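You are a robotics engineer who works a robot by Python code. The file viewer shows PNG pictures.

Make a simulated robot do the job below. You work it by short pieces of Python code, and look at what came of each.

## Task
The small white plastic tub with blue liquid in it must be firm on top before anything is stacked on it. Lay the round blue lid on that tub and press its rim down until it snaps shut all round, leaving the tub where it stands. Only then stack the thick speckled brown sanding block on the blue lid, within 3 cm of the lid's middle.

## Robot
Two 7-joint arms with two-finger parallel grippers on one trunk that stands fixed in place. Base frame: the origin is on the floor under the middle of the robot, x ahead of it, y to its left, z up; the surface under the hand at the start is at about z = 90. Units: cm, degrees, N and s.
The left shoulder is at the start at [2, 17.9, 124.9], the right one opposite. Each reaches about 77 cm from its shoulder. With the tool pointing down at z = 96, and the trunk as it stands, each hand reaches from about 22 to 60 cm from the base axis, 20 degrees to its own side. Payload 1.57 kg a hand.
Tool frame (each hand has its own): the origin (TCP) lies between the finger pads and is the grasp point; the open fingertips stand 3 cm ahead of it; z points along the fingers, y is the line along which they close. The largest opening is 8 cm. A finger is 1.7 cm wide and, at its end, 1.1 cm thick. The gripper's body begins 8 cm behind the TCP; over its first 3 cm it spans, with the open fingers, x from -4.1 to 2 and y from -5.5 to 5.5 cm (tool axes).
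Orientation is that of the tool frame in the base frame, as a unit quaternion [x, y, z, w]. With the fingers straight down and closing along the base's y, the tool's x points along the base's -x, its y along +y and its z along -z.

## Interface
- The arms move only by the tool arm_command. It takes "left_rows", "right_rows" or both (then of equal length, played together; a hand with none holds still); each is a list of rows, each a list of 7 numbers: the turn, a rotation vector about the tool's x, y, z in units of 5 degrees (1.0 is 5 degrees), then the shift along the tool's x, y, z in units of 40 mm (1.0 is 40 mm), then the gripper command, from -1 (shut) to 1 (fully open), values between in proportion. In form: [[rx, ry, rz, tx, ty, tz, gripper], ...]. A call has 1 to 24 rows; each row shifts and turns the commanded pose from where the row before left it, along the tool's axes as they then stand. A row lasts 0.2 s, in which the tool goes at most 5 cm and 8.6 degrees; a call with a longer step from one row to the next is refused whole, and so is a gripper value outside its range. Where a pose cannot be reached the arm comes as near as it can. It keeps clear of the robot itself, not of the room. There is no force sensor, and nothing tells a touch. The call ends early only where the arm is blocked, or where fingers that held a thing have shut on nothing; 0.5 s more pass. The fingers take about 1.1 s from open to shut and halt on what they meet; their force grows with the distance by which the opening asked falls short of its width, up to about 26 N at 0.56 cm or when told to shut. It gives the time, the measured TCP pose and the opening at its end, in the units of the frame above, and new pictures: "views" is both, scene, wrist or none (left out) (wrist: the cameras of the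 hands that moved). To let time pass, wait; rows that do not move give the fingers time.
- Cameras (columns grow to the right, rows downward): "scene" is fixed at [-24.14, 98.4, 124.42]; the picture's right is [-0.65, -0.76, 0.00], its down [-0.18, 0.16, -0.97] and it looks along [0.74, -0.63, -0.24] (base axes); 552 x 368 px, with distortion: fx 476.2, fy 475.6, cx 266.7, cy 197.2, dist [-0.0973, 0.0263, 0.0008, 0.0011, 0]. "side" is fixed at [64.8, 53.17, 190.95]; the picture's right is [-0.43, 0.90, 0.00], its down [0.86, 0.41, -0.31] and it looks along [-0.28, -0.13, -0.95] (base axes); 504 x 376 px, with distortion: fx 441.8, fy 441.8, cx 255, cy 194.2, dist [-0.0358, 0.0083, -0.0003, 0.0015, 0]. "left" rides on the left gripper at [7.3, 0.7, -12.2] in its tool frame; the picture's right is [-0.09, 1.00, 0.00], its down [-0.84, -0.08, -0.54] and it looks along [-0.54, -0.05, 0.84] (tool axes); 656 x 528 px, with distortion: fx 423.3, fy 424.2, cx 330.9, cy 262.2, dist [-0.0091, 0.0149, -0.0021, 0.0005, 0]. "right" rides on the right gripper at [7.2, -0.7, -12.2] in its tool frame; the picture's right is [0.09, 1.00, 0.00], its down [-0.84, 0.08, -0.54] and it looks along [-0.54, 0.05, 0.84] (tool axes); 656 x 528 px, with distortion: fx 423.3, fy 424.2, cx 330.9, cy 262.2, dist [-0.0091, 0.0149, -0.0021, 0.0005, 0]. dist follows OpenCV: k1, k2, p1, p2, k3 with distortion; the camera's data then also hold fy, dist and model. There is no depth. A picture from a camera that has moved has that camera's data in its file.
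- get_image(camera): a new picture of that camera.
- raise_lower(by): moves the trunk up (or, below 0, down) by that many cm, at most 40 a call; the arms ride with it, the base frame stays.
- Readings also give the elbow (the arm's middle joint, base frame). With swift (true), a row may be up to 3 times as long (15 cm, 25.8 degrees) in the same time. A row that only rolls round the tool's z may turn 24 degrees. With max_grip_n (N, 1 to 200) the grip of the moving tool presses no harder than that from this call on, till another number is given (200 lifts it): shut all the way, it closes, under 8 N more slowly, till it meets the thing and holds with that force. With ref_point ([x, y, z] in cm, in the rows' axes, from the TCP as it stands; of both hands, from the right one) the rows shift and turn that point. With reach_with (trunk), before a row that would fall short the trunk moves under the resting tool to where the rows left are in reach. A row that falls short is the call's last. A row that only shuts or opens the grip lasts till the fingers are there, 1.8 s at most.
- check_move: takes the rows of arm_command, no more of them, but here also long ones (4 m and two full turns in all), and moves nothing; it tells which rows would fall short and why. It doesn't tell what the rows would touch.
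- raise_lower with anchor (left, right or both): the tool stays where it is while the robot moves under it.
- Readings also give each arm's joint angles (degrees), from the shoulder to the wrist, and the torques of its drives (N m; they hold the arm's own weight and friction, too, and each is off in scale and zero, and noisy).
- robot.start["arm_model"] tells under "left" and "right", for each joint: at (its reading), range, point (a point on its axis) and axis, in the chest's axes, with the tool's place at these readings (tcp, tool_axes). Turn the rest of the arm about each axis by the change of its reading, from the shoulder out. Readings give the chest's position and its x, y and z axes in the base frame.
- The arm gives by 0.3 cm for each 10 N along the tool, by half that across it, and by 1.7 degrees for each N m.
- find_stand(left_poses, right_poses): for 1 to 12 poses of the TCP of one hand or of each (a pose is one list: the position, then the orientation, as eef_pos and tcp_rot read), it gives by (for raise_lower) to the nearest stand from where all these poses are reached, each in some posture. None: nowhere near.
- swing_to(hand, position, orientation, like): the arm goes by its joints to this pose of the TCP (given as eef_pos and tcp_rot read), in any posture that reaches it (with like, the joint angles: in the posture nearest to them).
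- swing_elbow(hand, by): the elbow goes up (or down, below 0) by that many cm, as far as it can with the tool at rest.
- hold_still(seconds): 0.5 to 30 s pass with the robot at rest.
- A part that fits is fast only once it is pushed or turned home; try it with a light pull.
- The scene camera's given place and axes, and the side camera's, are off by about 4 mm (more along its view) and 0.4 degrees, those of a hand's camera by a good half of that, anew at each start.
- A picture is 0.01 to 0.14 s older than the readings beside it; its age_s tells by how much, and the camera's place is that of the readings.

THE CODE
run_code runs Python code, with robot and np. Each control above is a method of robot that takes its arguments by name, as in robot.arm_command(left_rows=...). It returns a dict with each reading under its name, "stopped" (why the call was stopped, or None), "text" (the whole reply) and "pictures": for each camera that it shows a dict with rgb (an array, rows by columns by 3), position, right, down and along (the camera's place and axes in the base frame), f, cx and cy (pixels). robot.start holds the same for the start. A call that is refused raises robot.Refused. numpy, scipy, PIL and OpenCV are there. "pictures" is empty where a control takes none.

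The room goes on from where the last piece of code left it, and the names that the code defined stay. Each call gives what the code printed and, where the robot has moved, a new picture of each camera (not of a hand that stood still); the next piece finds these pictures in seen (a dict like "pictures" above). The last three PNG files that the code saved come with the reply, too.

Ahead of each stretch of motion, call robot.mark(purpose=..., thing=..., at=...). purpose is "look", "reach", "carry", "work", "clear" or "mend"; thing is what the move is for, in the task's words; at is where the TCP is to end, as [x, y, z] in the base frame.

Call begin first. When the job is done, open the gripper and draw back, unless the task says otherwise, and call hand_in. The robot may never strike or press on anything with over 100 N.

Request:
begin()

```text
The code runs in /workdir/runs/start0.
clock: 0.0
left_eef_pos: [31.31, 36.8, 119.07]
left_tcp_rot: [0.0, 1.0, 0.0, 0.0]
left_finger_gap: 7.98
left_joint angles: [-3.8, 112.9, 16.3, 106.8, 115.4, -94.2, 21.8]
left_joint torques: [5.87, 8.33, 5.11, -0.87, -0.09, -0.13, 0.22]
left_elbow: [5.54, 44.44, 136.92]
right_eef_pos: [40.12, 0.52, 117.13]
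right_tcp_rot: [0.0, 1.0, 0.0, 0.0]
right_finger_gap: 8.01
right_joint angles: [106.6, 17.2, -86.5, 87.7, -74.3, 98.8, -107.8]
right_joint torques: [12.46, 0.37, 4.84, -1.18, 0.05, 0.01, -0.13]
right_elbow: [29.41, -23.65, 133.38]
trunk travel left (down, up): [-30.2, 26.8]
chest position: [0.07, -0.11, 124.86]
chest axes: [[1.0, -0.0004, 0.0], [0.0004, 1.0, 0.0], [0.0, 0.0, 1.0]]
at 0 s; pictures: scene, right, left, side
```

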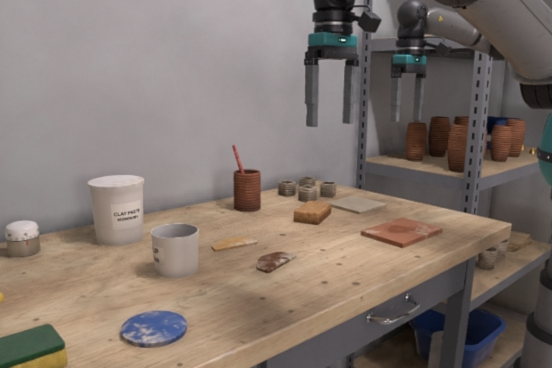

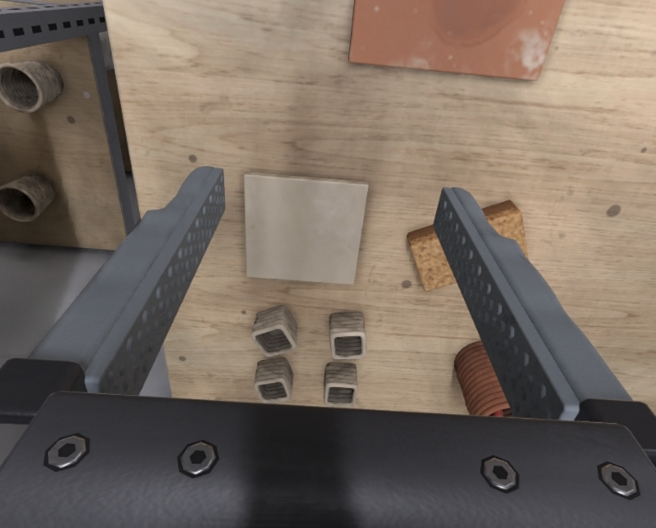

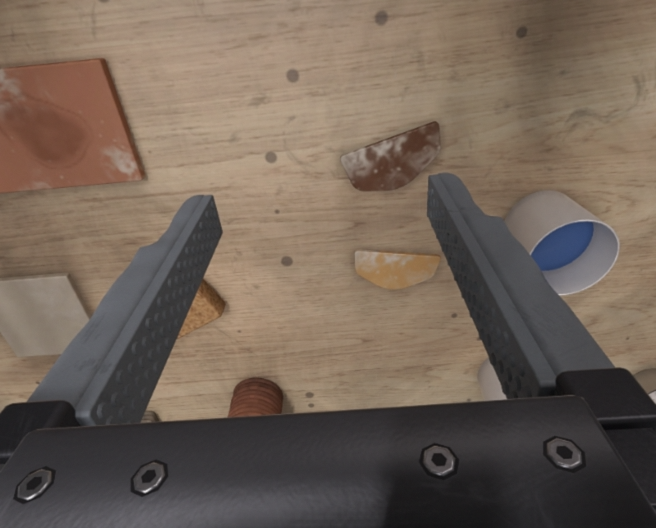

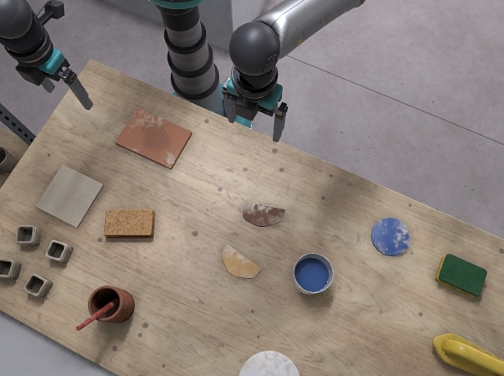

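```python
import cv2, json
from PIL import Image
S=robot.start
print(S.keys())
for k,v in S.items():
    if k not in('pictures',): print(k, v if k!='text' else '')
for c,p in S['pictures'].items():
    print(c,{k:(v if k!='rgb' else v.shape) for k,v in p.items()})
def crop(p,x0,y0,x1,y1,s,name):
    im=p['rgb'][y0:y1,x0:x1]
    im=cv2.resize(im,None,fx=s,fy=s,interpolation=cv2.INTER_CUBIC)
    Image.fromarray(im).save(name)
P=S['pictures']
crop(P['scene'],100,200,240,360,6,'a.png')
crop(P['side'],280,200,430,310,7,'b.png')
crop(P['left'],480,170,640,310,6,'c.png')
```

```text
dict_keys(['stopped', 'text', 'clock', 'left_eef_pos', 'left_tcp_rot', 'left_finger_gap', 'left_joint angles', 'left_joint torques', 'left_elbow', 'right_eef_pos', 'right_tcp_rot', 'right_finger_gap', 'right_joint angles', 'right_joint torques', 'right_elbow', 'trunk travel left (down, up)', 'chest position', 'chest axes', 'pictures', 'arm_model'])
stopped None
text 
clock 0.0
left_eef_pos [31.31, 36.8, 119.07]
left_tcp_rot [0.0, 1.0, 0.0, 0.0]
left_finger_gap 7.98
left_joint angles [-3.8, 112.9, 16.3, 106.8, 115.4, -94.2, 21.8]
left_joint torques [5.87, 8.33, 5.11, -0.87, -0.09, -0.13, 0.22]
left_elbow [5.54, 44.44, 136.92]
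right_eef_pos [40.12, 0.52, 117.13]
right_tcp_rot [0.0, 1.0, 0.0, 0.0]
right_finger_gap 8.01
right_joint angles [106.6, 17.2, -86.5, 87.7, -74.3, 98.8, -107.8]
right_joint torques [12.46, 0.37, 4.84, -1.18, 0.05, 0.01, -0.13]
right_elbow [29.41, -23.65, 133.38]
trunk travel left (down, up) [-30.2, 26.8]
chest position [0.07, -0.11, 124.86]
chest axes [[1.0, -0.0004, 0.0], [0.0004, 1.0, 0.0], [0.0, 0.0, 1.0]]
arm_model {'left': {'at': [-3.75, 112.91, 16.27, 106.83, 115.44, -94.22, 21.83], 'range': [[-66.0, 170.0], [-23.0, 147.0], [-147.0, 147.0], [2.0, 144.0], [-164.0, 164.0], [-115.0, 115.0], [-172.0, 172.0]], 'point': [[2.0, 11.32, 0.0], [2.0, 17.92, 0.0], [2.22, 25.97, 3.39], [5.5, 44.44, 11.86], [14.33, 43.65, 13.71], [31.25, 36.87, 15.06], [31.25, 36.87, 9.56]], 'axis': [[0.0, -1.0, 0.0], [0.9979, 0.0, -0.0655], [-0.0255, -0.9211, -0.3885], [0.2217, 0.3738, -0.9006], [-0.9257, 0.3711, -0.0739], [-0.3721, -0.9282, 0.0001], [-0.0002, 0.0002, 1.0]], 'slides': [False, False, False, False, False, False, False], 'tcp': [31.26, 36.86, -5.94], 'tool_axes': [[-1.0, 0.0003, -0.0002], [0.0003, 1.0, -0.0002], [0.0002, -0.0002, -1.0]]}, 'right': {'at': [106.62, 17.2, -86.52, 87.69, -74.3, 98.82, -107.78], 'range': [[-66.0, 170.0], [-23.0, 147.0], [-147.0, 147.0], [2.0, 144.0], [-164.0, 164.0], [-115.0, 115.0], [-172.0, 172.0]], 'point': [[2.0, -11.32, 0.0], [2.0, -17.92, 0.0], [10.0, -20.51, 2.39], [29.41, -23.83, 8.36], [34.56, -16.69, 10.44], [40.09, 0.51, 13.24], [40.09, 0.51, 7.74]], 'axis': [[0.0, -1.0, 0.0], [0.2861, 0.0, -0.9582], [0.9154, -0.2957, 0.2733], [-0.3028, -0.058, 0.9513], [0.3021, 0.9408, 0.1535], [-0.9521, 0.3057, 0.0001], [-0.0001, 0.0002, -1.0]], 'slides': [False, False, False, False, False, False, False], 'tcp': [40.08, 0.51, -7.76], 'tool_axes': [[-1.0, 0.0004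, 0.0001], [0.0004, 1.0, 0.0002], [-0.0001, 0.0002, -1.0]]}}
scene {'position': array([-24.14,  98.4 , 124.42]), 'right': array([-0.6479, -0.7617,  0.    ]), 'down': array([-0.1845,  0.157 , -0.9702]), 'along': array([ 0.739 , -0.6286, -0.2422]), 'f': 476.2, 'cx': 266.7, 'cy': 197.2, 'fy': 475.6, 'dist': array([-0.0973,  0.0263,  0.0008,  0.0011,  0.    ]), 'model': 'radial', 'age_s': 0.034, 'rgb': (368, 552, 3)}
right {'position': array([ 32.91,  -0.13, 129.47]), 'right': array([-9.180e-02,  9.958e-01, -6.000e-04]), 'down': array([0.8362, 0.0775, 0.5429]), 'along': array([ 0.5407,  0.0493, -0.8397]), 'f': 423.3, 'cx': 330.9, 'cy': 262.2, 'fy': 424.2, 'dist': array([-0.0091,  0.0149, -0.0021,  0.0005,  0.    ]), 'model': 'radial', 'age_s': 0.022, 'rgb': (528, 656, 3)}
left {'position': array([ 24.06,  37.53, 131.28]), 'right': array([ 0.0942,  0.9956, -0.    ]), 'down': array([ 0.8358, -0.079 ,  0.5433]), 'along': array([ 0.5409, -0.0512, -0.8395]), 'f': 423.3, 'cx': 330.9, 'cy': 262.2, 'fy': 424.2, 'dist': array([-0.0091,  0.0149, -0.0021,  0.0005,  0.    ]), 'model': 'radial', 'age_s': 0.044, 'rgb': (528, 656, 3)}
side {'position': array([ 64.8 ,  53.17, 190.95]), 'right': array([-0.4326,  0.9016,  0.    ]), 'down': array([ 0.8572,  0.4113, -0.3098]), 'along': array([-0.2793, -0.134 , -0.9508]), 'f': 441.8, 'cx': 255.0, 'cy': 194.2, 'fy': 441.8, 'dist': array([-0.0358,  0.0083, -0.0003,  0.0015,  0.    ]), 'model': 'radial', 'age_s': 0.033, 'rgb': (376, 504, 3)}
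at 0 s; pictures: a.png, b.png, c.png
```

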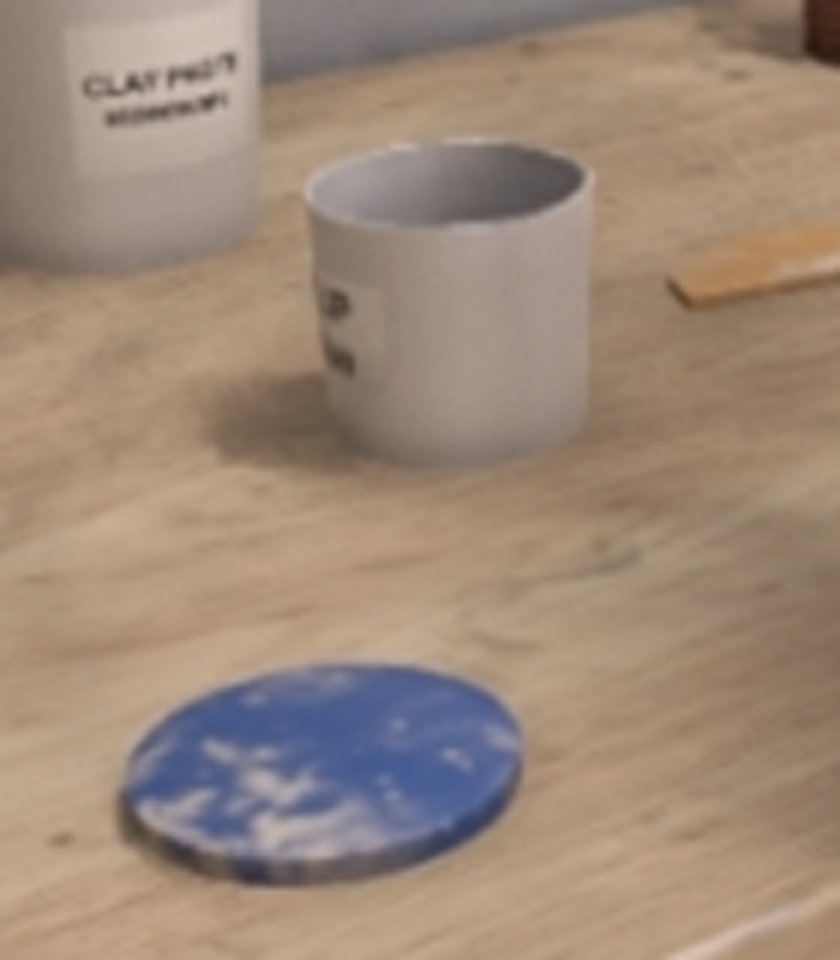

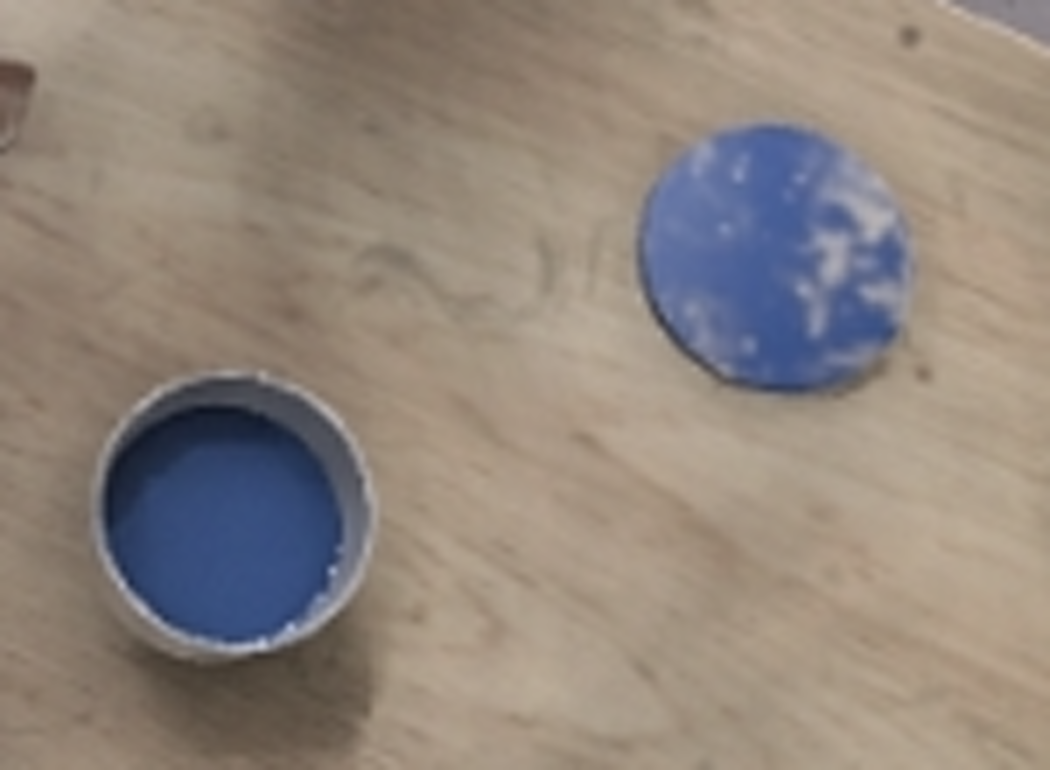

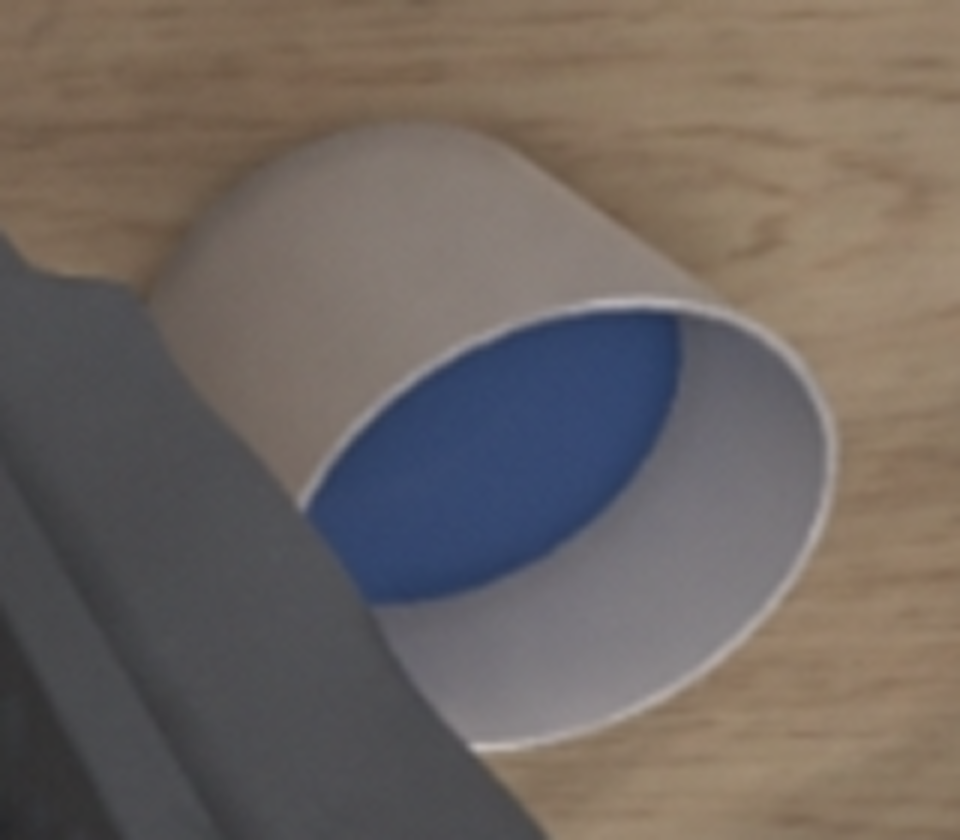

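```python
from scipy.optimize import least_squares
from scipy.spatial.transform import Rotation as Rot
def KD(p): return np.array([[p['f'],0,p['cx']],[0,p.get('fy',p['f']),p['cy']],[0,0,1]]), np.array(p['dist'],float)
def RC(p):
    M=np.array([p['right'],p['down'],p['along']],float)
    u,s,vt=np.linalg.svd(M); return u@vt
def ray(p,uv):
    K,D=KD(p); n=cv2.undistortPoints(np.array(uv,float).reshape(-1,1,2),K,D).reshape(-1,2)
    d=np.c_[n,np.ones(len(n))]@RC(p); return d/np.linalg.norm(d,axis=1)[:,None]
def proj(p,X):
    K,D=KD(p); Y=(np.array(X,float).reshape(-1,3)-p['position'])@RC(p).T
    return cv2.projectPoints(Y,np.zeros(3),np.zeros(3),K,D)[0].reshape(-1,2)
def onz(p,uv,z):
    d=ray(p,uv); t=(z-p['position'][2])/d[:,2]; return p['position']+d*t[:,None]
def tri(obs):
    A=np.zeros((3,3));b=np.zeros(3)
    for p,uv in obs:
        d=ray(p,uv)[0];M=np.eye(3)-np.outer(d,d);A+=M;b+=M@p['position']
    X=np.linalg.solve(A,b)
    return X,[np.round(proj(p,X)[0]-uv,1) for p,uv in obs]
np.set_printoptions(precision=2,suppress=True,linewidth=150)
def uncrop(pts,x0,y0,s): return (np.array(pts,float)+0.5)/s-0.5+[x0,y0]
def fitcircle(obs,x0,fixz=None):
    def f(x):
        z=x[2] if fixz is None else fixz
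        th=np.linspace(0,2*np.pi,1441); C=np.c_[x[0]+x[3]*np.cos(th),x[1]+x[3]*np.sin(th),z+0*th]
        r=[]
        for p,uv in obs:
            q=proj(p,C); 
            for u in uv:
                i=np.argmin(((q[:-1]-u)**2).sum(1)); t=q[i+1]-q[i]; t/=np.linalg.norm(t); e=u-q[i]; r.append(t[0]*e[1]-t[1]*e[0])
        return np.array(r)
    s=least_squares(f,x0,diff_step=1e-4); return s.x,np.sqrt(np.mean(s.fun**2))
tub_sc=uncrop([(307,195),(340,163),(400,146),(470,139),(540,148),(592,178),(560,208),(500,223),(430,229),(360,223)],100,200,6)
tub_si=uncrop([(94,510),(120,425),(170,384),(235,369),(310,393),(360,450),(376,510),(350,590),(300,635),(235,652),(160,630),(112,572)],280,200,7)
tub_le=uncrop([(298,505),(370,410),(480,335),(620,297),(730,309),(810,370),(838,460),(800,580),(700,680),(580,738),(480,752)],480,170,6)
print(fitcircle([(P['scene'],tub_sc),(P['side'],tub_si),(P['left'],tub_le)],[45,60,98,4.5]))
print(fitcircle([(P['scene'],tub_sc),(P['side'],tub_si)],[45,60,98,4.5]))
print(fitcircle([(P['side'],tub_si),(P['left'],tub_le)],[45,60,98,4.5]))
lid_sc=uncrop([(125,790),(160,730),(240,682),(350,662),(450,677),(510,715),(522,750),(480,810),(400,848),(290,863),(190,848)],100,200,6)
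lid_si=uncrop([(643,245),(670,170),(720,133),(775,122),(850,150),(900,210),(912,270),(890,340),(840,378),(785,388),(720,368),(665,312)],280,200,7)
print(fitcircle([(P['scene'],lid_sc),(P['side'],lid_si)],[30,70,91,4.5]))
crop(P['side'],20,90,220,260,5,'a.png')
crop(P['scene'],270,170,460,260,6,'b.png')
crop(P['right'],380,170,560,320,6,'c.png')
```

```text
(array([47.57, 58.11, 97.86,  4.23]), np.float64(1.7501163127561128))
(array([47.82, 58.53, 98.26,  4.2 ]), np.float64(0.4396822204774015))
(array([47.72, 58.33, 97.39,  4.23]), np.float64(0.6004860132565477))
(array([31.09, 71.93, 91.14,  4.5 ]), np.float64(0.6112485145670332))
at 0 s; pictures: a.png, b.png, c.png
```

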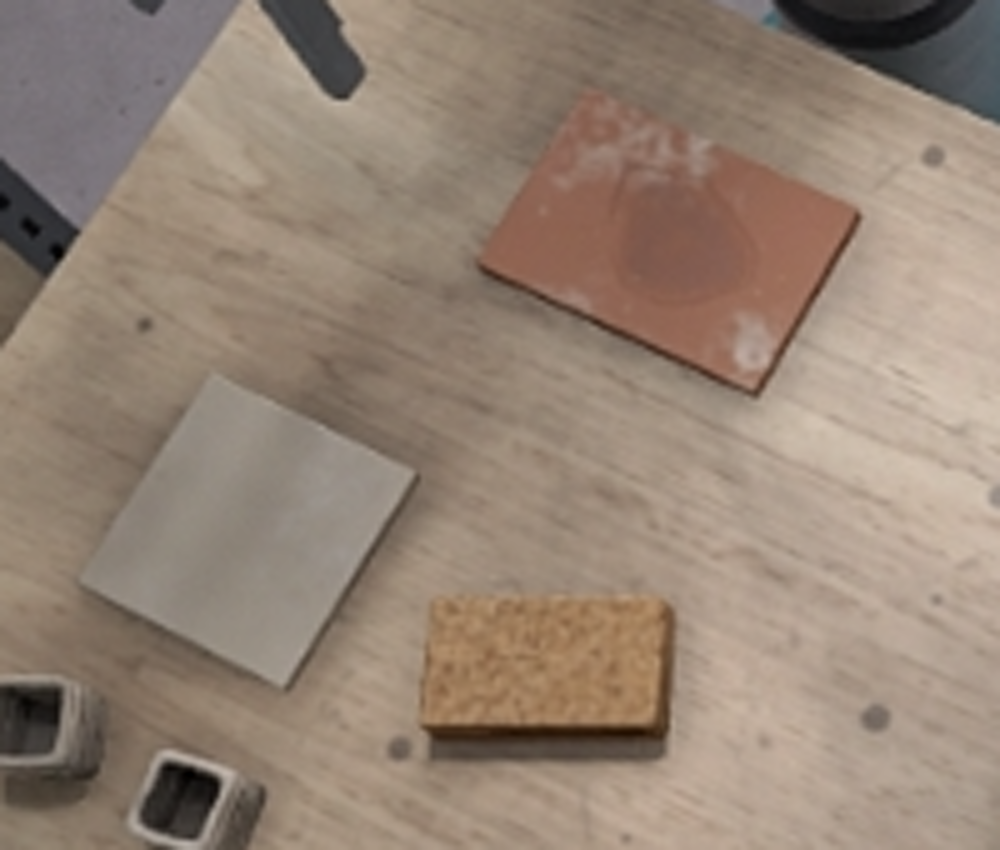

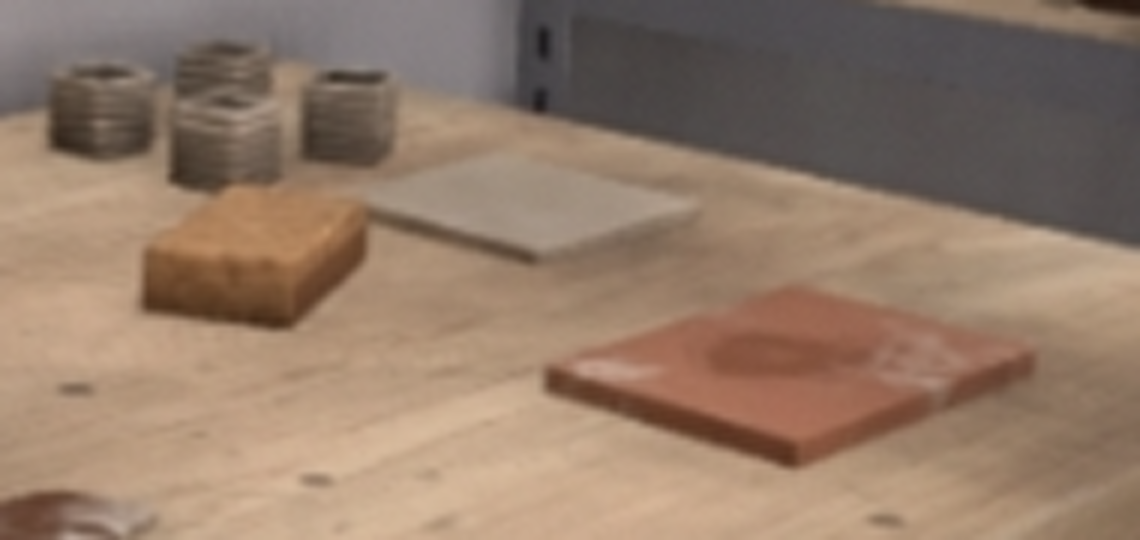

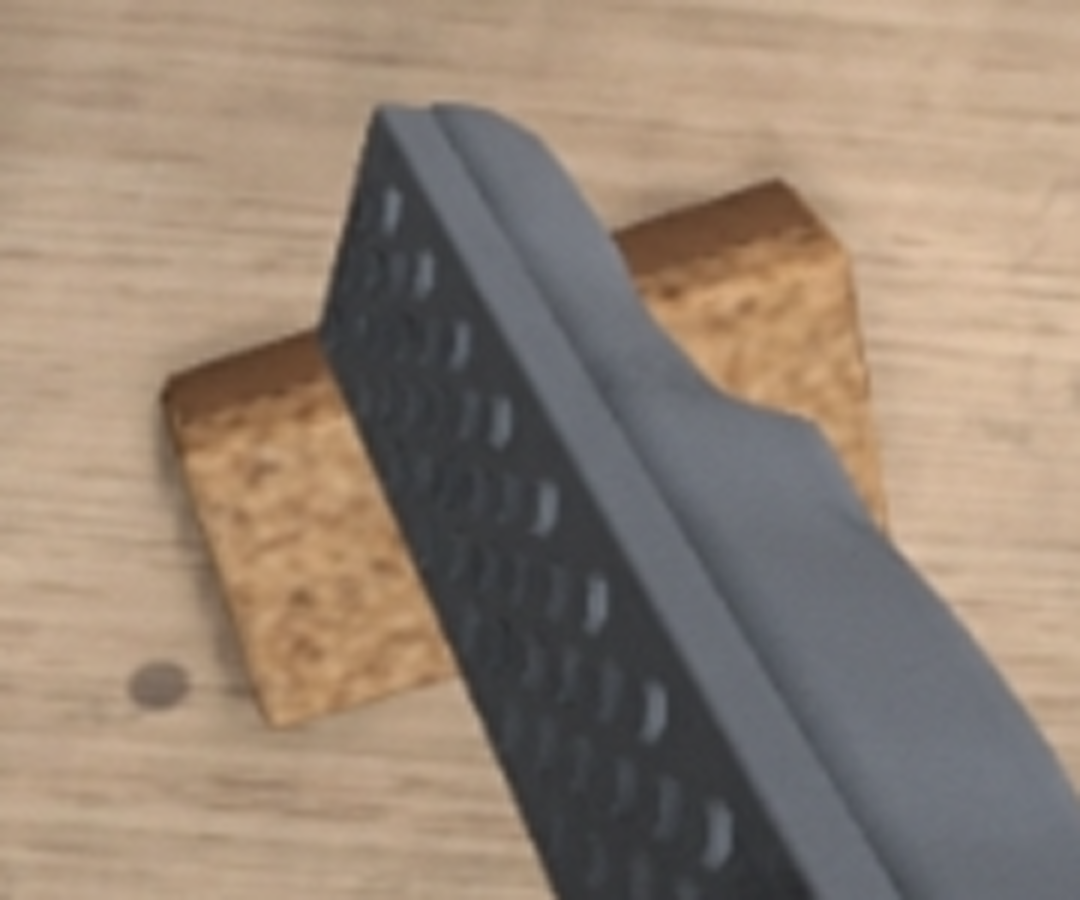

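```python
crop(P['left'],150,170,270,290,8,'a.png')
crop(P['left'],400,150,520,270,8,'b.png')
crop(P['scene'],290,20,440,140,7,'c.png')
for s in (-1,1):
  for x in (0.85,-0.85):
    X=np.array([31.31,36.8,119.07])+Rot.from_quat([0,1,0,0]).apply([x,s*3.99,3])
    print(s,x,proj(P['left'],X))
def blob(p,uv,r=9):
    g=cv2.GaussianBlur(p['rgb'].astype(float).mean(2),(0,0),0.8)
    u,v=[int(round(a)) for a in uv]
    w=g[v-r:v+r+1,u-r:u+r+1]; bg=np.median(np.r_[w[0],w[-1],w[:,0],w[:,-1]])
    d=bg-w; d=np.clip(d-0.5*d.max(),0,None)
    yy,xx=np.mgrid[-r:r+1,-r:r+1]
    return np.array([u+(d*xx).sum()/d.sum(),v+(d*yy).sum()/d.sum()])
for uv in [(381,18),(521,32),(292,75),(271,157),(287,261),(310,395)]:
    b=blob(P['left'],uv,10); X=onz(P['left'],b,90)[0]
    print(b,X,{c:proj(P[c],X)[0] for c in('side','scene','right')})
print(onz(P['side'],[(92,60),(504,233),(420,202)],90))
```

```text
-1 0.85 [[225.69 196.69]]
-1 -0.85 [[235.16 234.82]]
1 0.85 [[432.37 178.31]]
1 -0.85 [[430.84 218.39]]
[380.92  17.08] [26.57 41.53 90.  ] {'side': array([279.67, 168.55]), 'scene': array([327.53, 284.95]), 'right': array([927.13, -73.18])}
[521.88  31.74] [28.83 53.54 90.  ] {'side': array([321.25, 196.65]), 'scene': array([265.8 , 300.97]), 'right': array([1082.75,  -29.66])}
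[292.42  75.23] [30.36 33.44 90.  ] {'side': array([243.2 , 168.21]), 'scene': array([341.89, 266.83]), 'right': array([766.56, -10.6 ])}
[270.5  156.69] [37.61 30.18 90.  ] {'side': array([217.88, 188.01]), 'scene': array([325.39, 252.54]), 'right': array([671.69,  87.71])}
[286.33 260.91] [49.99 29.88 90.  ] {'side': array([192.67, 232.67]), 'scene': array([285.33, 237.32]), 'right': array([604.51, 215.21])}
[309.39 396.54] [73.67 29.67 90.  ] {'side': array([141.44, 326.84]), 'scene': array([224.38, 214.7 ]), 'right': array([524.48, 373.75])}
[[ 19.89 -17.12  90.  ]
 [ 18.46  95.99  90.  ]
 [ 19.81  75.45  90.  ]]
at 0 s; pictures: a.png, b.png, c.png
```

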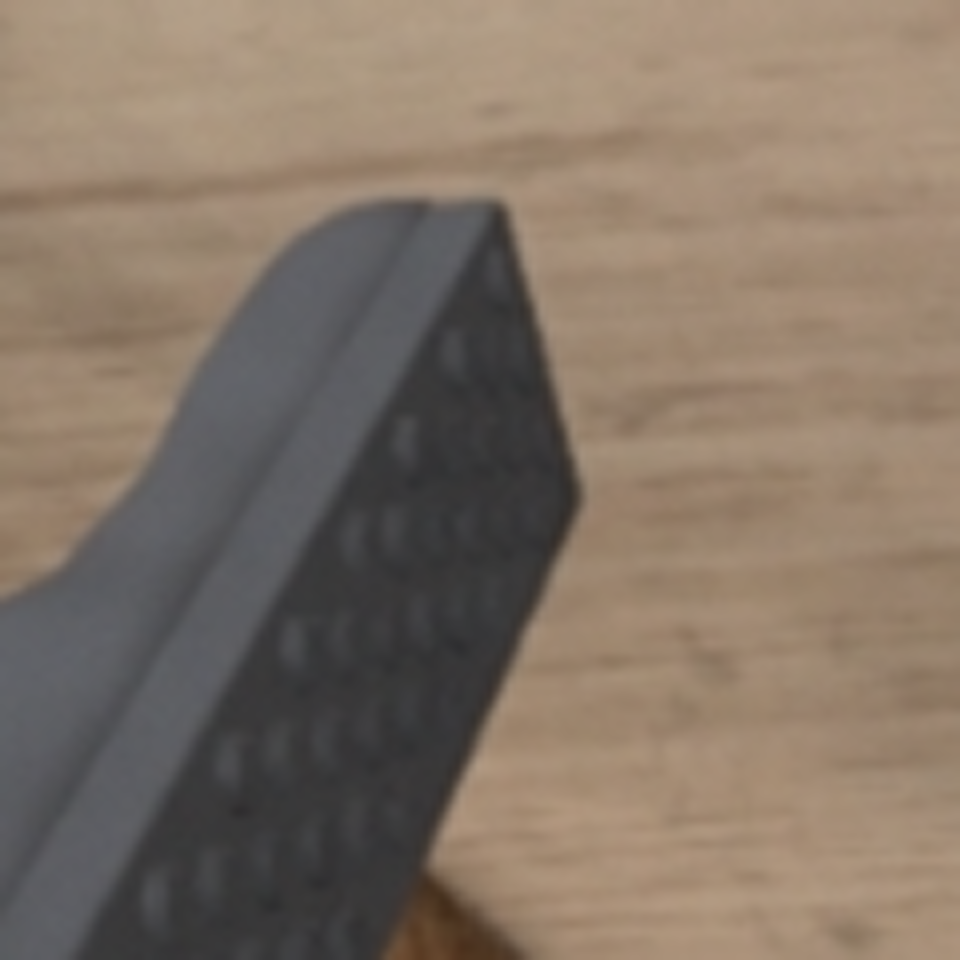

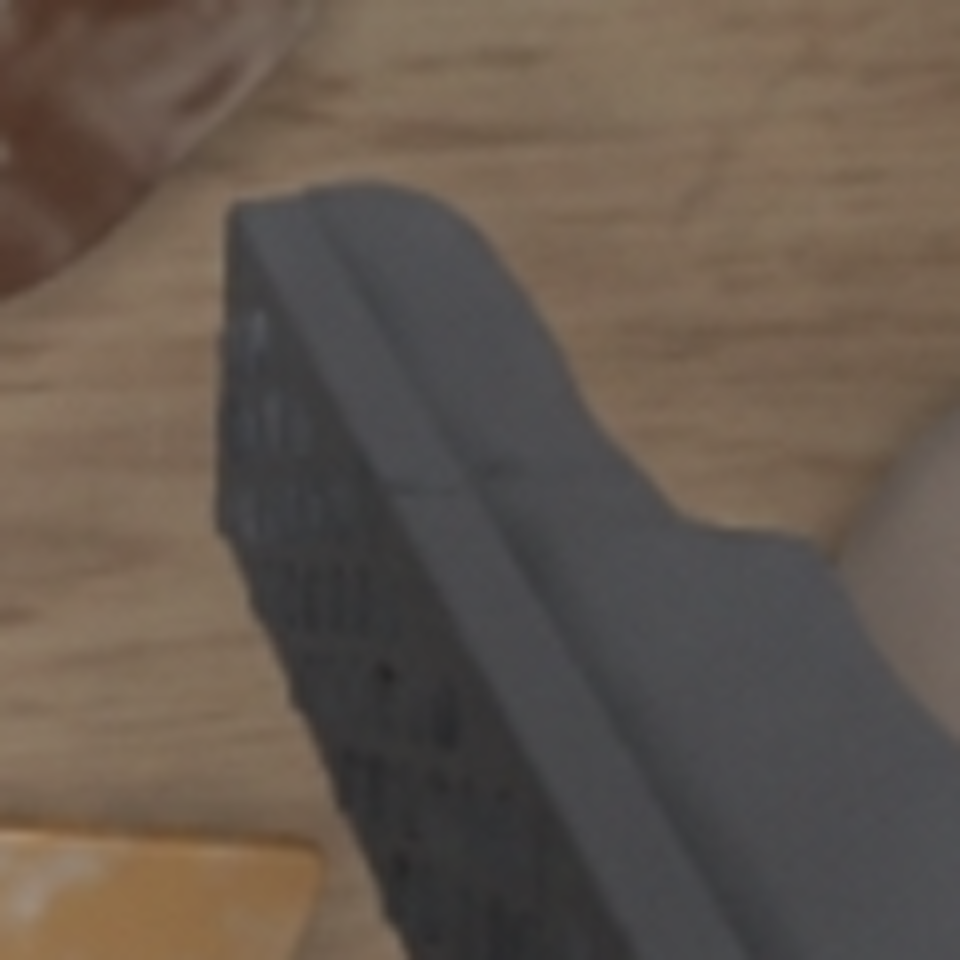

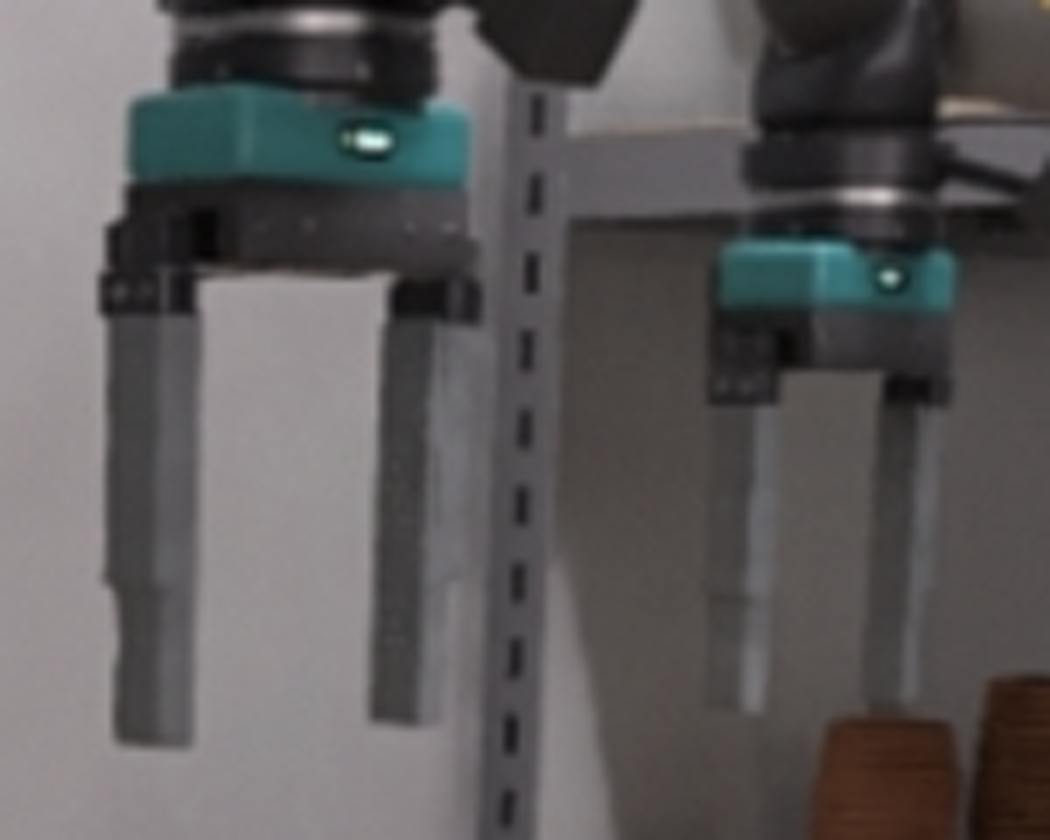

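```python
def ortho(p,z,x0,x1,y0,y1,s):
    xs=np.arange(x0,x1,1/s); ys=np.arange(y0,y1,1/s)
    XX,YY=np.meshgrid(xs,ys,indexing='ij')
    X=np.c_[XX.ravel(),YY.ravel(),np.full(XX.size,z)]
    q=fproj(p,X).reshape(*XX.shape,2).astype(np.float32)
    return cv2.remap(p['rgb'],q[...,0],q[...,1],cv2.INTER_CUBIC)
def fproj(p,X):
    Y=(np.array(X,float).reshape(-1,3)-p['position'])@RC(p).T
    x=Y[:,0]/Y[:,2];y=Y[:,1]/Y[:,2];k1,k2,p1,p2,k3=p['dist'];r2=x*x+y*y;c=1+k1*r2+k2*r2*r2+k3*r2**3
    xd=x*c+2*p1*x*y+p2*(r2+2*x*x);yd=y*c+p1*(r2+2*y*y)+2*p2*x*y
    return np.c_[p['f']*xd+p['cx'],p['fy']*yd+p['cy']]
proj=fproj
def avgimg(cam,n=6):
    ps=[robot.get_image(camera=cam)['pictures'][cam] for i in range(n)]
    p=dict(ps[-1]); p['rgb']=np.mean([q['rgb'].astype(float) for q in ps],0).round().astype(np.uint8); return p
ims=[ortho(P[c],90,15,80,-20,85,7) for c in('side','scene','left','right')]
Image.fromarray(np.vstack([np.hstack(ims[:2]),np.hstack(ims[2:])])).save('a.png')
for h,pos in(('left',[31.31,36.8,119.07]),('right',[40.12,0.52,117.13])):
  for s in (-1,1):
    for x in (0.85,-0.85):
      X=np.array(pos)+Rot.from_quat([0,1,0,0]).apply([x,s*3.99,3])
      print(h,s,x,(proj(P['scene'],X)[0]-[290,20]+.5)*7-.5, proj(P[h],X)[0],proj(P['side'],X)[0])
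crop(P['right'],170,150,490,240,4,'b.png')
crop(P['side'],210,70,300,150,10,'c.png')
```

```text
left -1 0.85 [418.77 757.39] [225.69 196.69] [236.52 116.98]
left -1 -0.85 [367.34 752.13] [235.16 234.82] [232.5  124.27]
left 1 0.85 [199.71 778.26] [432.37 178.31] [274.79 133.51]
left 1 -0.85 [148.26 772.43] [430.84 218.39] [270.95 141.  ]
right -1 0.85 [901.27 729.91] [228.75 176.29] [55.76 87.62]
right -1 -0.85 [858.67 726.16] [230.4  216.25] [51.02 94.35]
right 1 0.85 [767.64 742.93] [434.44 194.15] [ 89.07 102.61]
right 1 -0.85 [724.35 738.9 ] [425.18 232.29] [ 84.43 109.53]
at 0 s; pictures: a.png, b.png, c.png
```

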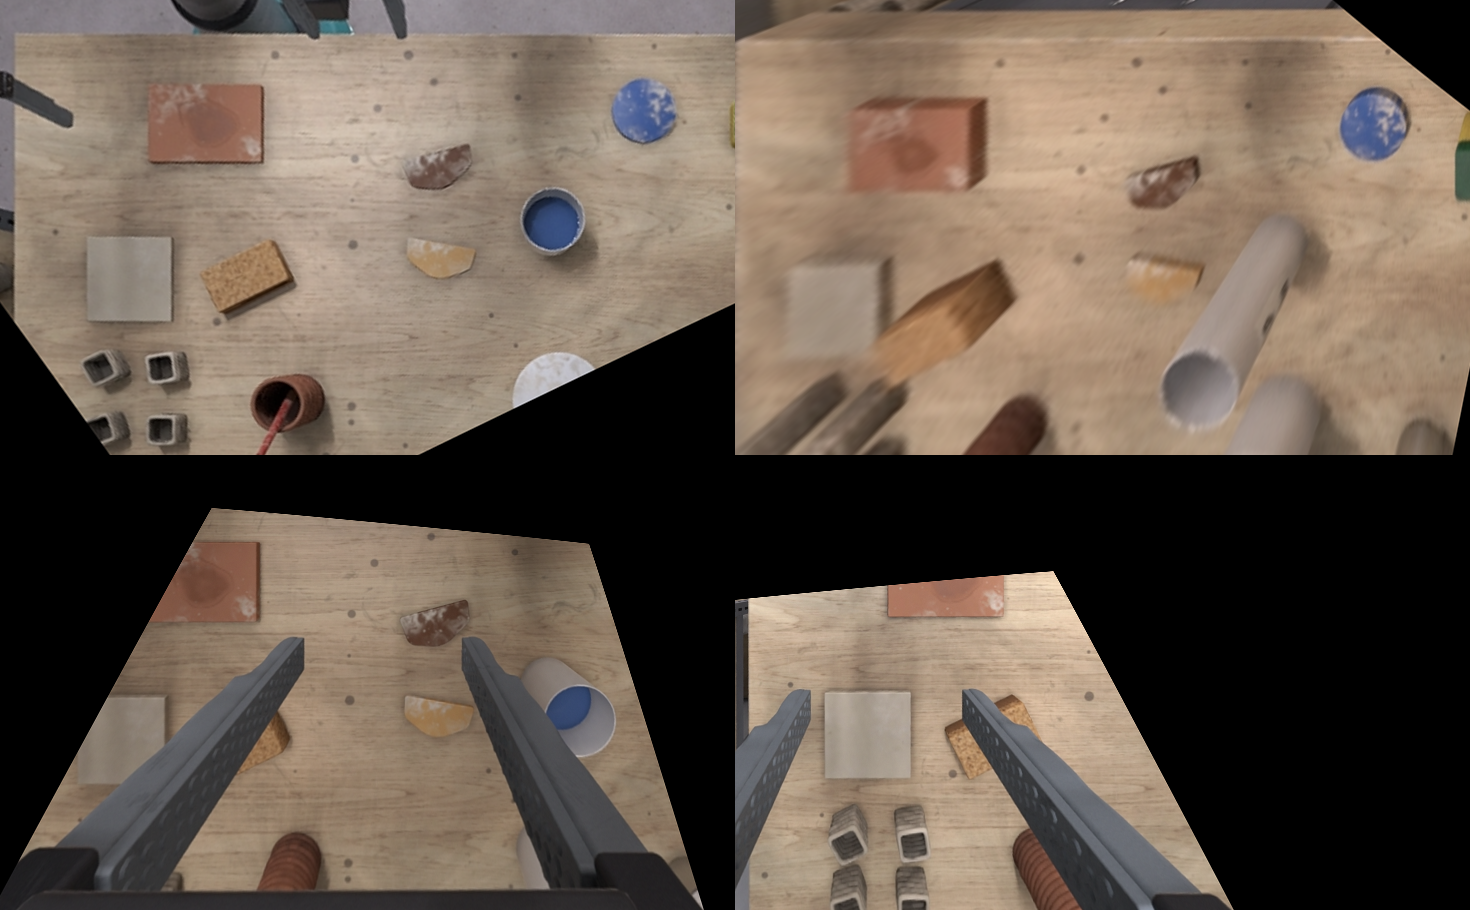

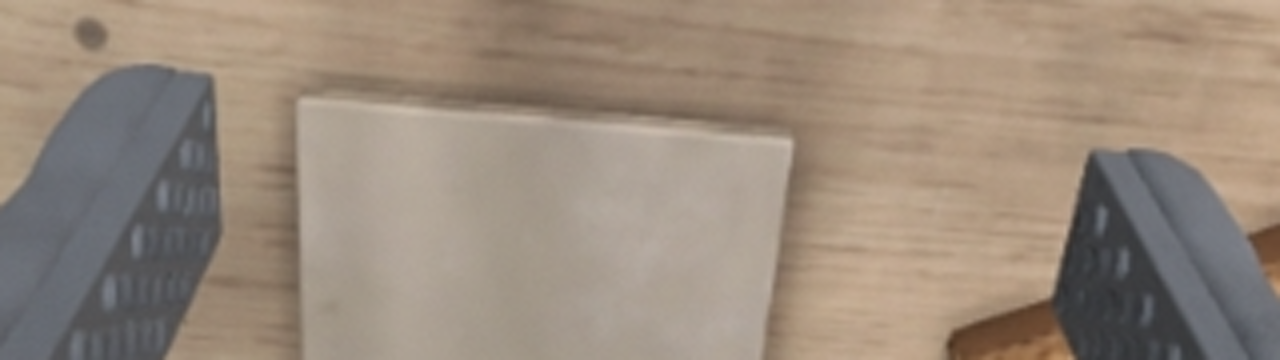

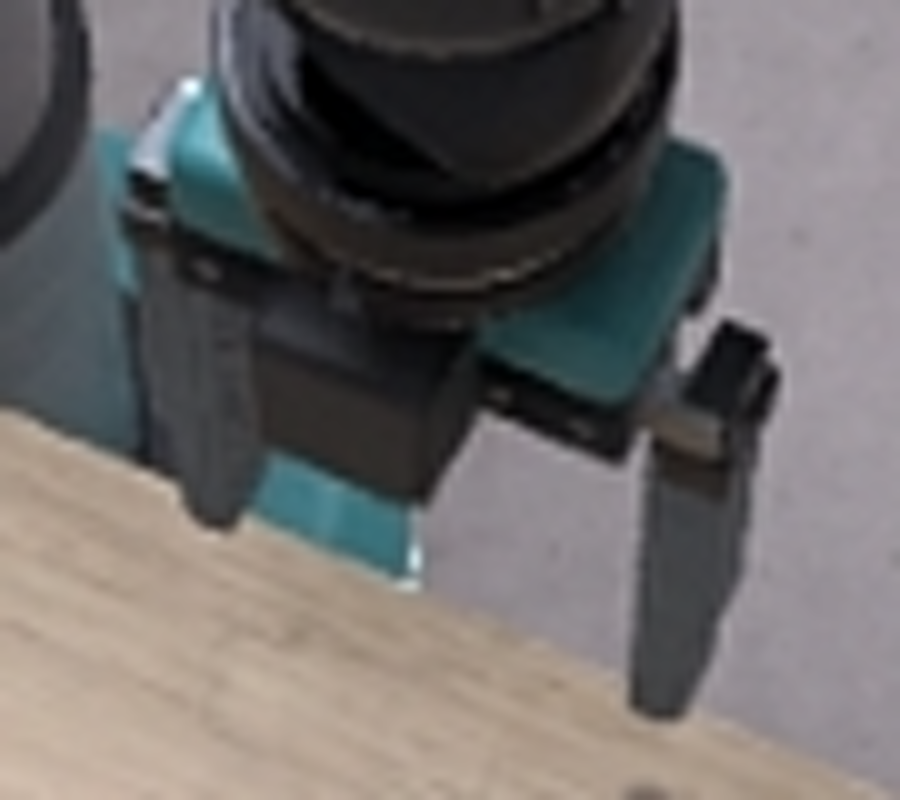

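```python
knots=[(26.7,41.6),(28.9,53.7),(30.4,33.6),(37.6,30.4),(50,30.1),(22.9,38.3),(23,19.5),(60.8,11),(48.2,-12),(73.4,30),(21.7,73.4)]
def knot_px(p,xy,z=90):
    s=20;r=2.6
    for it in range(2):
        o=ortho(p,z,xy[0]-r,xy[0]+r,xy[1]-r,xy[1]+r,s).astype(float)[...,0]
        g=cv2.GaussianBlur(o,(0,0),4); d=np.median(g)-g
        i,j=np.unravel_index(np.argmax(d),d.shape)
        m=(d>0.55*d.max()).astype(np.uint8); n,l=cv2.connectedComponents(m); w=(l==l[i,j])*(d-0.55*d.max())
        ii,jj=np.mgrid[:d.shape[0],:d.shape[1]]
        xy=(xy[0]-r+(w*ii).sum()/w.sum()/s, xy[1]-r+(w*jj).sum()/w.sum()/s); r=1.4
    return np.array(xy),proj(p,[xy[0],xy[1],z])[0]
vis={'side':[0,1,2,3,4,5,6,8,10],'scene':[0,1,2,3,4,5,6],'left':[0,1,2,3,4],'right':[4,8]}
OB=[]
for c,l in vis.items():
    for k in l:
        xy=np.array(knots[k])+([1.2,-0.9] if c=='scene' else 0)
        a,uv=knot_px(P[c],xy); print(c,k,a); OB.append((c,k,uv))
```

```text
side 0 [26.62 41.96]
side 1 [28.88 53.99]
side 2 [30.4  33.91]
side 3 [37.58 30.64]
side 4 [49.92 30.36]
side 5 [19.57 37.19]
side 6 [22.8  19.25]
side 8 [ 48.11 -12.14]
side 10 [19.04 73.46]
scene 0 [27.79 41.09]
scene 1 [30.02 53.36]
scene 2 [31.77 32.74]
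scene 3 [39.19 29.38]
scene 4 [51.97 29.03]
scene 5 [23.84 37.34]
scene 6 [24.   17.79]
left 0 [23.87 41.83]
left 1 [25.62 55.32]
left 2 [30.36 33.44]
left 3 [37.6  30.18]
left 4 [50.   29.89]
right 4 [49.43 30.53]
right 8 [50.73 -9.87]
at 0 s; pictures: none, as the robot has not moved
```

```python
R0=Rot.from_quat([0,1,0,0])
def ori(yaw,tilt,side=0):
    # fingers lean outward (toward heading yaw) by tilt
    return Rot.from_euler('z',yaw,degrees=True)*Rot.from_euler('y',-tilt,degrees=True)*Rot.from_euler('x',side,degrees=True)*R0
cmd={'left':[np.array(S['left_eef_pos']),R0,1.0],'right':[np.array(S['right_eef_pos']),R0,1.0]}
def rows_from(poses,start):
    p,R=start[0],start[1]; rows=[]
    for q,Q,g in poses:
        rv=(R.inv()*Q).as_rotvec(degrees=True)/5; t=R.inv().apply(np.array(q)-p)/4
        rows.append([*map(float,rv),*map(float,t),float(g)]); p,R=np.array(q,float),Q
    return rows
AM=S['arm_model']['left']
def fk(q,chest):
    R=np.eye(3);t=np.zeros(3);pts=[]
    for i in range(7):
        a=R@np.array(AM['axis'][i]);c=R@np.array(AM['point'][i])+t;pts.append(c+chest)
        M=Rot.from_rotvec(a/np.linalg.norm(a)*np.radians(q[i]-AM['at'][i])).as_matrix()
        R=M@R;t=M@(t-c)+c
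    return R@np.array(AM['tcp'])+t+chest,Rot.from_matrix(R@np.array(AM['tool_axes']).T),pts
def hd(y): return np.array([np.cos(np.radians(y)),np.sin(np.radians(y)),0])
SH=np.array([2,17.9,124.9])
lid=np.array([30.9,71.6,90]);tub=np.array([47.7,58.0,97.3])
for tilt in(4,6,8,10,12,15):
    out=[]
    ps=[]
    for c in(lid,tub):
        yaw=np.degrees(np.arctan2(*(c-SH)[[1,0]])); Q=ori(yaw,tilt)
        corner=c-hd(yaw)*2.0+[0,0,0.1+1.7*np.sin(np.radians(tilt))]
        p=corner-Q.apply([-0.85,0,3]); w=p+Q.apply([0,0,-21])
        ps.append([*p,*Q.as_quat()])
        r=robot.check_move(left_rows=rows_from([(p,Q,1)],cmd['left']))
        print(tilt,round(yaw,1),p,np.linalg.norm(w-SH).round(1),np.linalg.norm((w-SH)[:2]).round(1),r['text'][:300])
    print('  stand',robot.find_stand(left_poses=[list(map(float,x)) for x in ps])['text'])
```

```text
4 61.7 [29.45 68.91 93.15] 57.5 56.5 left hand would fall short: row 1 (row 1: the arm is stretched; short by 1.6 cm and 2.0 degrees; the last pose is in reach with the trunk moved by -10.0 cm; with reach_with the robot looks for a place from which the rows are in reach)
4 41.3 [ 45.4   55.98 100.45] 56.4 56.3 left hand would fall short: row 1 (row 1: joint 1 at its end (1 is at the shoulder); short by 2.8 cm and 4.0 degrees; another posture of the arm reaches the last pose; with reach_with the robot looks for a place from which the rows are in reach)
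  stand by: None
6 61.7 [29.4  68.82 93.17] 56.7 55.6 left hand would fall short: row 1 (row 1: the arm is stretched; short by 0.6 cm and 1.0 degrees; the last pose is in reach with the trunk moved by -5.0 cm; with reach_with the robot looks for a place from which the rows are in reach)
6 41.3 [ 45.33  55.92 100.47] 55.6 55.4 left hand would fall short: row 1 (row 1: joint 1 at its end (1 is at the shoulder); short by 1.9 cm and 3.0 degrees; another posture of the arm reaches the last pose; with reach_with the robot looks for a place from which the rows are in reach)
  stand by: None
8 61.7 [29.36 68.73 93.19] 55.9 54.8 every row is in reach
8 41.3 [ 45.25  55.85 100.49] 54.7 54.6 left hand would fall short: row 1 (row 1: joint 1 at its end (1 is at the shoulder); short by 0.8 cm and 1.0 degrees; another posture of the arm reaches the last pose; with reach_with the robot looks for a place from which the rows are in reach)
  stand by: None
10 61.7 [29.31 68.64 93.2 ] 55.1 54.0 every row is in reach
10 41.3 [ 45.18  55.79 100.5 ] 53.9 53.8 every row is in reach
  stand by: None
12 61.7 [29.26 68.56 93.21] 54.3 53.2 every row is in reach
12 41.3 [ 45.1   55.72 100.51] 53.1 53.0 every row is in reach
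  stand by: -10.0
15 61.7 [29.2  68.43 93.22] 53.2 52.0 every row is in reach
15 41.3 [ 45.    55.63 100.52] 51.9 51.8 every row is in reach
  stand by: -10.0
at 0 s; pictures: scene, side
```

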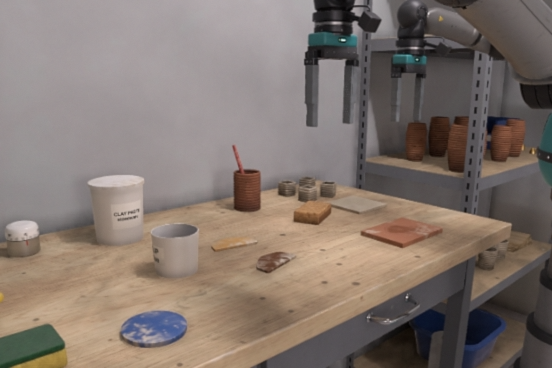

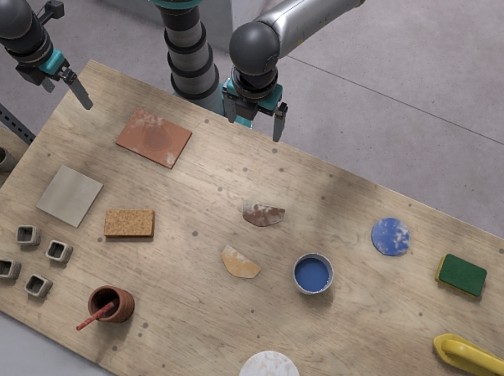

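```python
from scipy.spatial.transform import Slerp
from scipy.interpolate import CubicSpline, PchipInterpolator
Lp=P['left']; 
CAMt=R0.inv().apply(Lp['position']-np.array(S['left_eef_pos'])); CAMR=R0.inv().apply(RC(Lp))
print(CAMt,CAMR)
def camat(p,Q):
    d={k:v for k,v in Lp.items() if k!='rgb'}; d['position']=np.array(p)+Q.apply(CAMt); d['right'],d['down'],d['along']=Q.apply(CAMR); return d
def line(a,b,step=3.0,ang=6.0,n=None,ease=True):
    D=np.linalg.norm(np.array(b[0])-a[0]); A=np.degrees((a[1].inv()*b[1]).magnitude())
    if n is None: n=max(1,int(np.ceil(max(D/step,A/ang)*(1.25 if ease else 1))))
    sl=Slerp([0,1],Rot.concatenate([a[1],b[1]])); out=[]
    for i in range(1,n+1):
        u=i/n
        if ease: u=0.5*u+0.5*(3*u*u-2*u**3)
        u=min(u,1)
        out.append((a[0]+(np.array(b[0])-a[0])*u,sl(u),a[2]+(b[2]-a[2])*u))
    return out
def curve(wps,step=3.0,ang=6.0,n=None):
    d=[0]
    for a,b in zip(wps[:-1],wps[1:]):
        d.append(d[-1]+max(np.linalg.norm(np.array(b[0])-a[0])/step,np.degrees((a[1].inv()*b[1]).magnitude())/ang,1e-3))
    d=np.array(d); sp=PchipInterpolator(d,np.array([w[0] for w in wps],float)); sl=Slerp(d,Rot.concatenate([w[1] for w in wps]))
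    if n is None: n=int(np.ceil(d[-1]*1.25))
    out=[]
    for i in range(1,n+1):
        u=i/n;u=min(1,0.5*u+0.5*(3*u*u-2*u**3))*d[-1]
        out.append((sp(u),sl(u),float(np.interp(u,d,[w[2] for w in wps]))))
    return out
LOG=[]
def go(poses,hand='left',views='both',**kw):
    rows=rows_from(poses,cmd[hand])
    r=robot.arm_command(**{hand+'_rows':rows},views=views,**kw)
    cmd[hand]=[np.array(poses[-1][0],float),poses[-1][1],poses[-1][2]]
    p=np.array(r[hand+'_eef_pos']);Q=Rot.from_quat(r[hand+'_tcp_rot'])
    print('t',r['clock'],'stopped',r['stopped'],'pos',p,'err',p-cmd[hand][0],'roterr',(Q*cmd[hand][1].inv()).as_rotvec(degrees=True),'gap',r[hand+'_finger_gap'])
    print('  q',r[hand+'_joint angles'],'tau',r[hand+'_joint torques'],'chest',r['chest position'],'elbow',r[hand+'_elbow'])
    LOG.append(r); return r
def chk(poses,hand='left'):
    return robot.check_move(**{hand+'_rows':rows_from(poses,cmd[hand])})['text']
TILT=11
Ql=ori(61.7,TILT);Qt=ori(41.3,TILT)
pre=(np.array([28.6,67.4,97.5]),Ql,1.0)
for u in(0.3,0.4,0.5,0.6):
    m=line(cmd['left'],pre,n=10,ease=False)[int(u*10+.5)-1]
    c=camat(m[0],m[1]); print(u,m[0],proj(c,tub),proj(c,lid))
m=(np.array([31.0,50,110.5]),ori(27,6),1.0); c=camat(m[0],m[1]); print(proj(c,tub),proj(c,lid))
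c=camat(pre[0],pre[1]); print(proj(c,tub),proj(c,lid))
print(chk([m,pre,([29.3,68.6,93.2],Ql,1),([29.3,68.6,100],Ql,1),([37.6,62.5,104],ori(51,TILT),1),([45.15,55.75,103],Qt,1),([45.15,55.75,100],Qt,1)]))
```

```text
[  7.25   0.73 -12.21] [[-0.09  1.    0.  ]
 [-0.84 -0.08 -0.54]
 [-0.54 -0.05  0.84]]
0.3 [ 30.5   45.98 112.6 ] [[412.22 330.19]] [[610.44 155.57]]
0.4 [ 30.23  49.04 110.44] [[356.6  343.71]] [[570.81 181.53]]
0.5 [ 29.95  52.1  108.28] [[297.17 352.59]] [[531.81 201.6 ]]
0.6 [ 29.68  55.16 106.13] [[231.74 356.8 ]] [[493.21 216.22]]
[[343.9  327.59]] [[569.56 173.03]]
[[-245.03  303.88]] [[335.16 220.03]]
every row is in reach
at 0 s; pictures: scene, side
```

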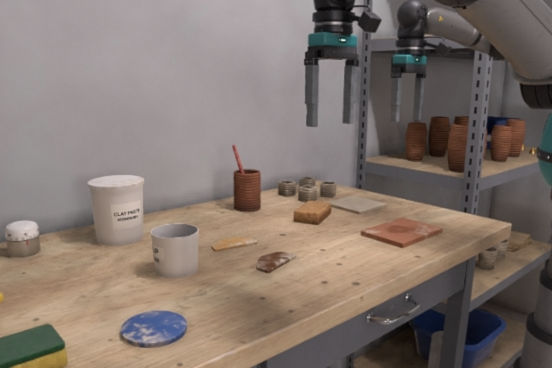

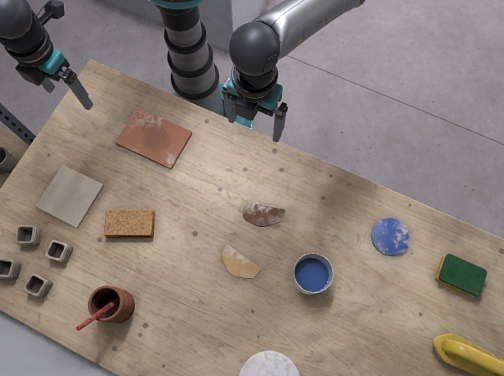

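```python
A0={c:avgimg(c,6) for c in('scene','side','left','right')}
robot.mark(purpose='reach',thing='round blue lid',at=[29.3,68.6,93.2])
m=(np.array([31.5,50,111.0]),ori(27,7),1.0)
r=go(line(cmd['left'],m,step=3.6,ang=6.8),views='wrist')
V=[(A0['left'],S)]
V.append((avgimg('left',2),r))
Image.fromarray(V[-1][0]['rgb']).save('a.png')
r=go(line(cmd['left'],pre,step=3.6,ang=6.8),views='wrist')
V.append((avgimg('left',2),r))
```

```text
t 1.7 stopped None pos [ 31.41  50.08 110.95] err [-0.09  0.08 -0.05] roterr [ 0.07  0.06 -0.01] gap 7.98
  q [25.1, 102.4, -23.4, 95.9, 98.1, -84.7, 28.0] tau [4.42, 9.37, 5.83, 0.29, -0.13, -0.01, 0.24] chest [0.09, -0.03, 125.12] elbow [2.16, 46.91, 130.89]
t 3.8 stopped None pos [28.59 67.49 97.46] err [-0.01  0.09 -0.04] roterr [-0.24  0.16 -0.07] gap 7.98
  q [27.0, 83.3, -32.2, 52.2, 83.3, -72.9, 28.4] tau [4.96, 12.86, 4.04, 1.44, -0.25, 0.14, 0.25] chest [0.13, -0.0, 125.12] elbow [6.45, 46.57, 121.9]
at 4 s; pictures: scene, left, side, a.png
```

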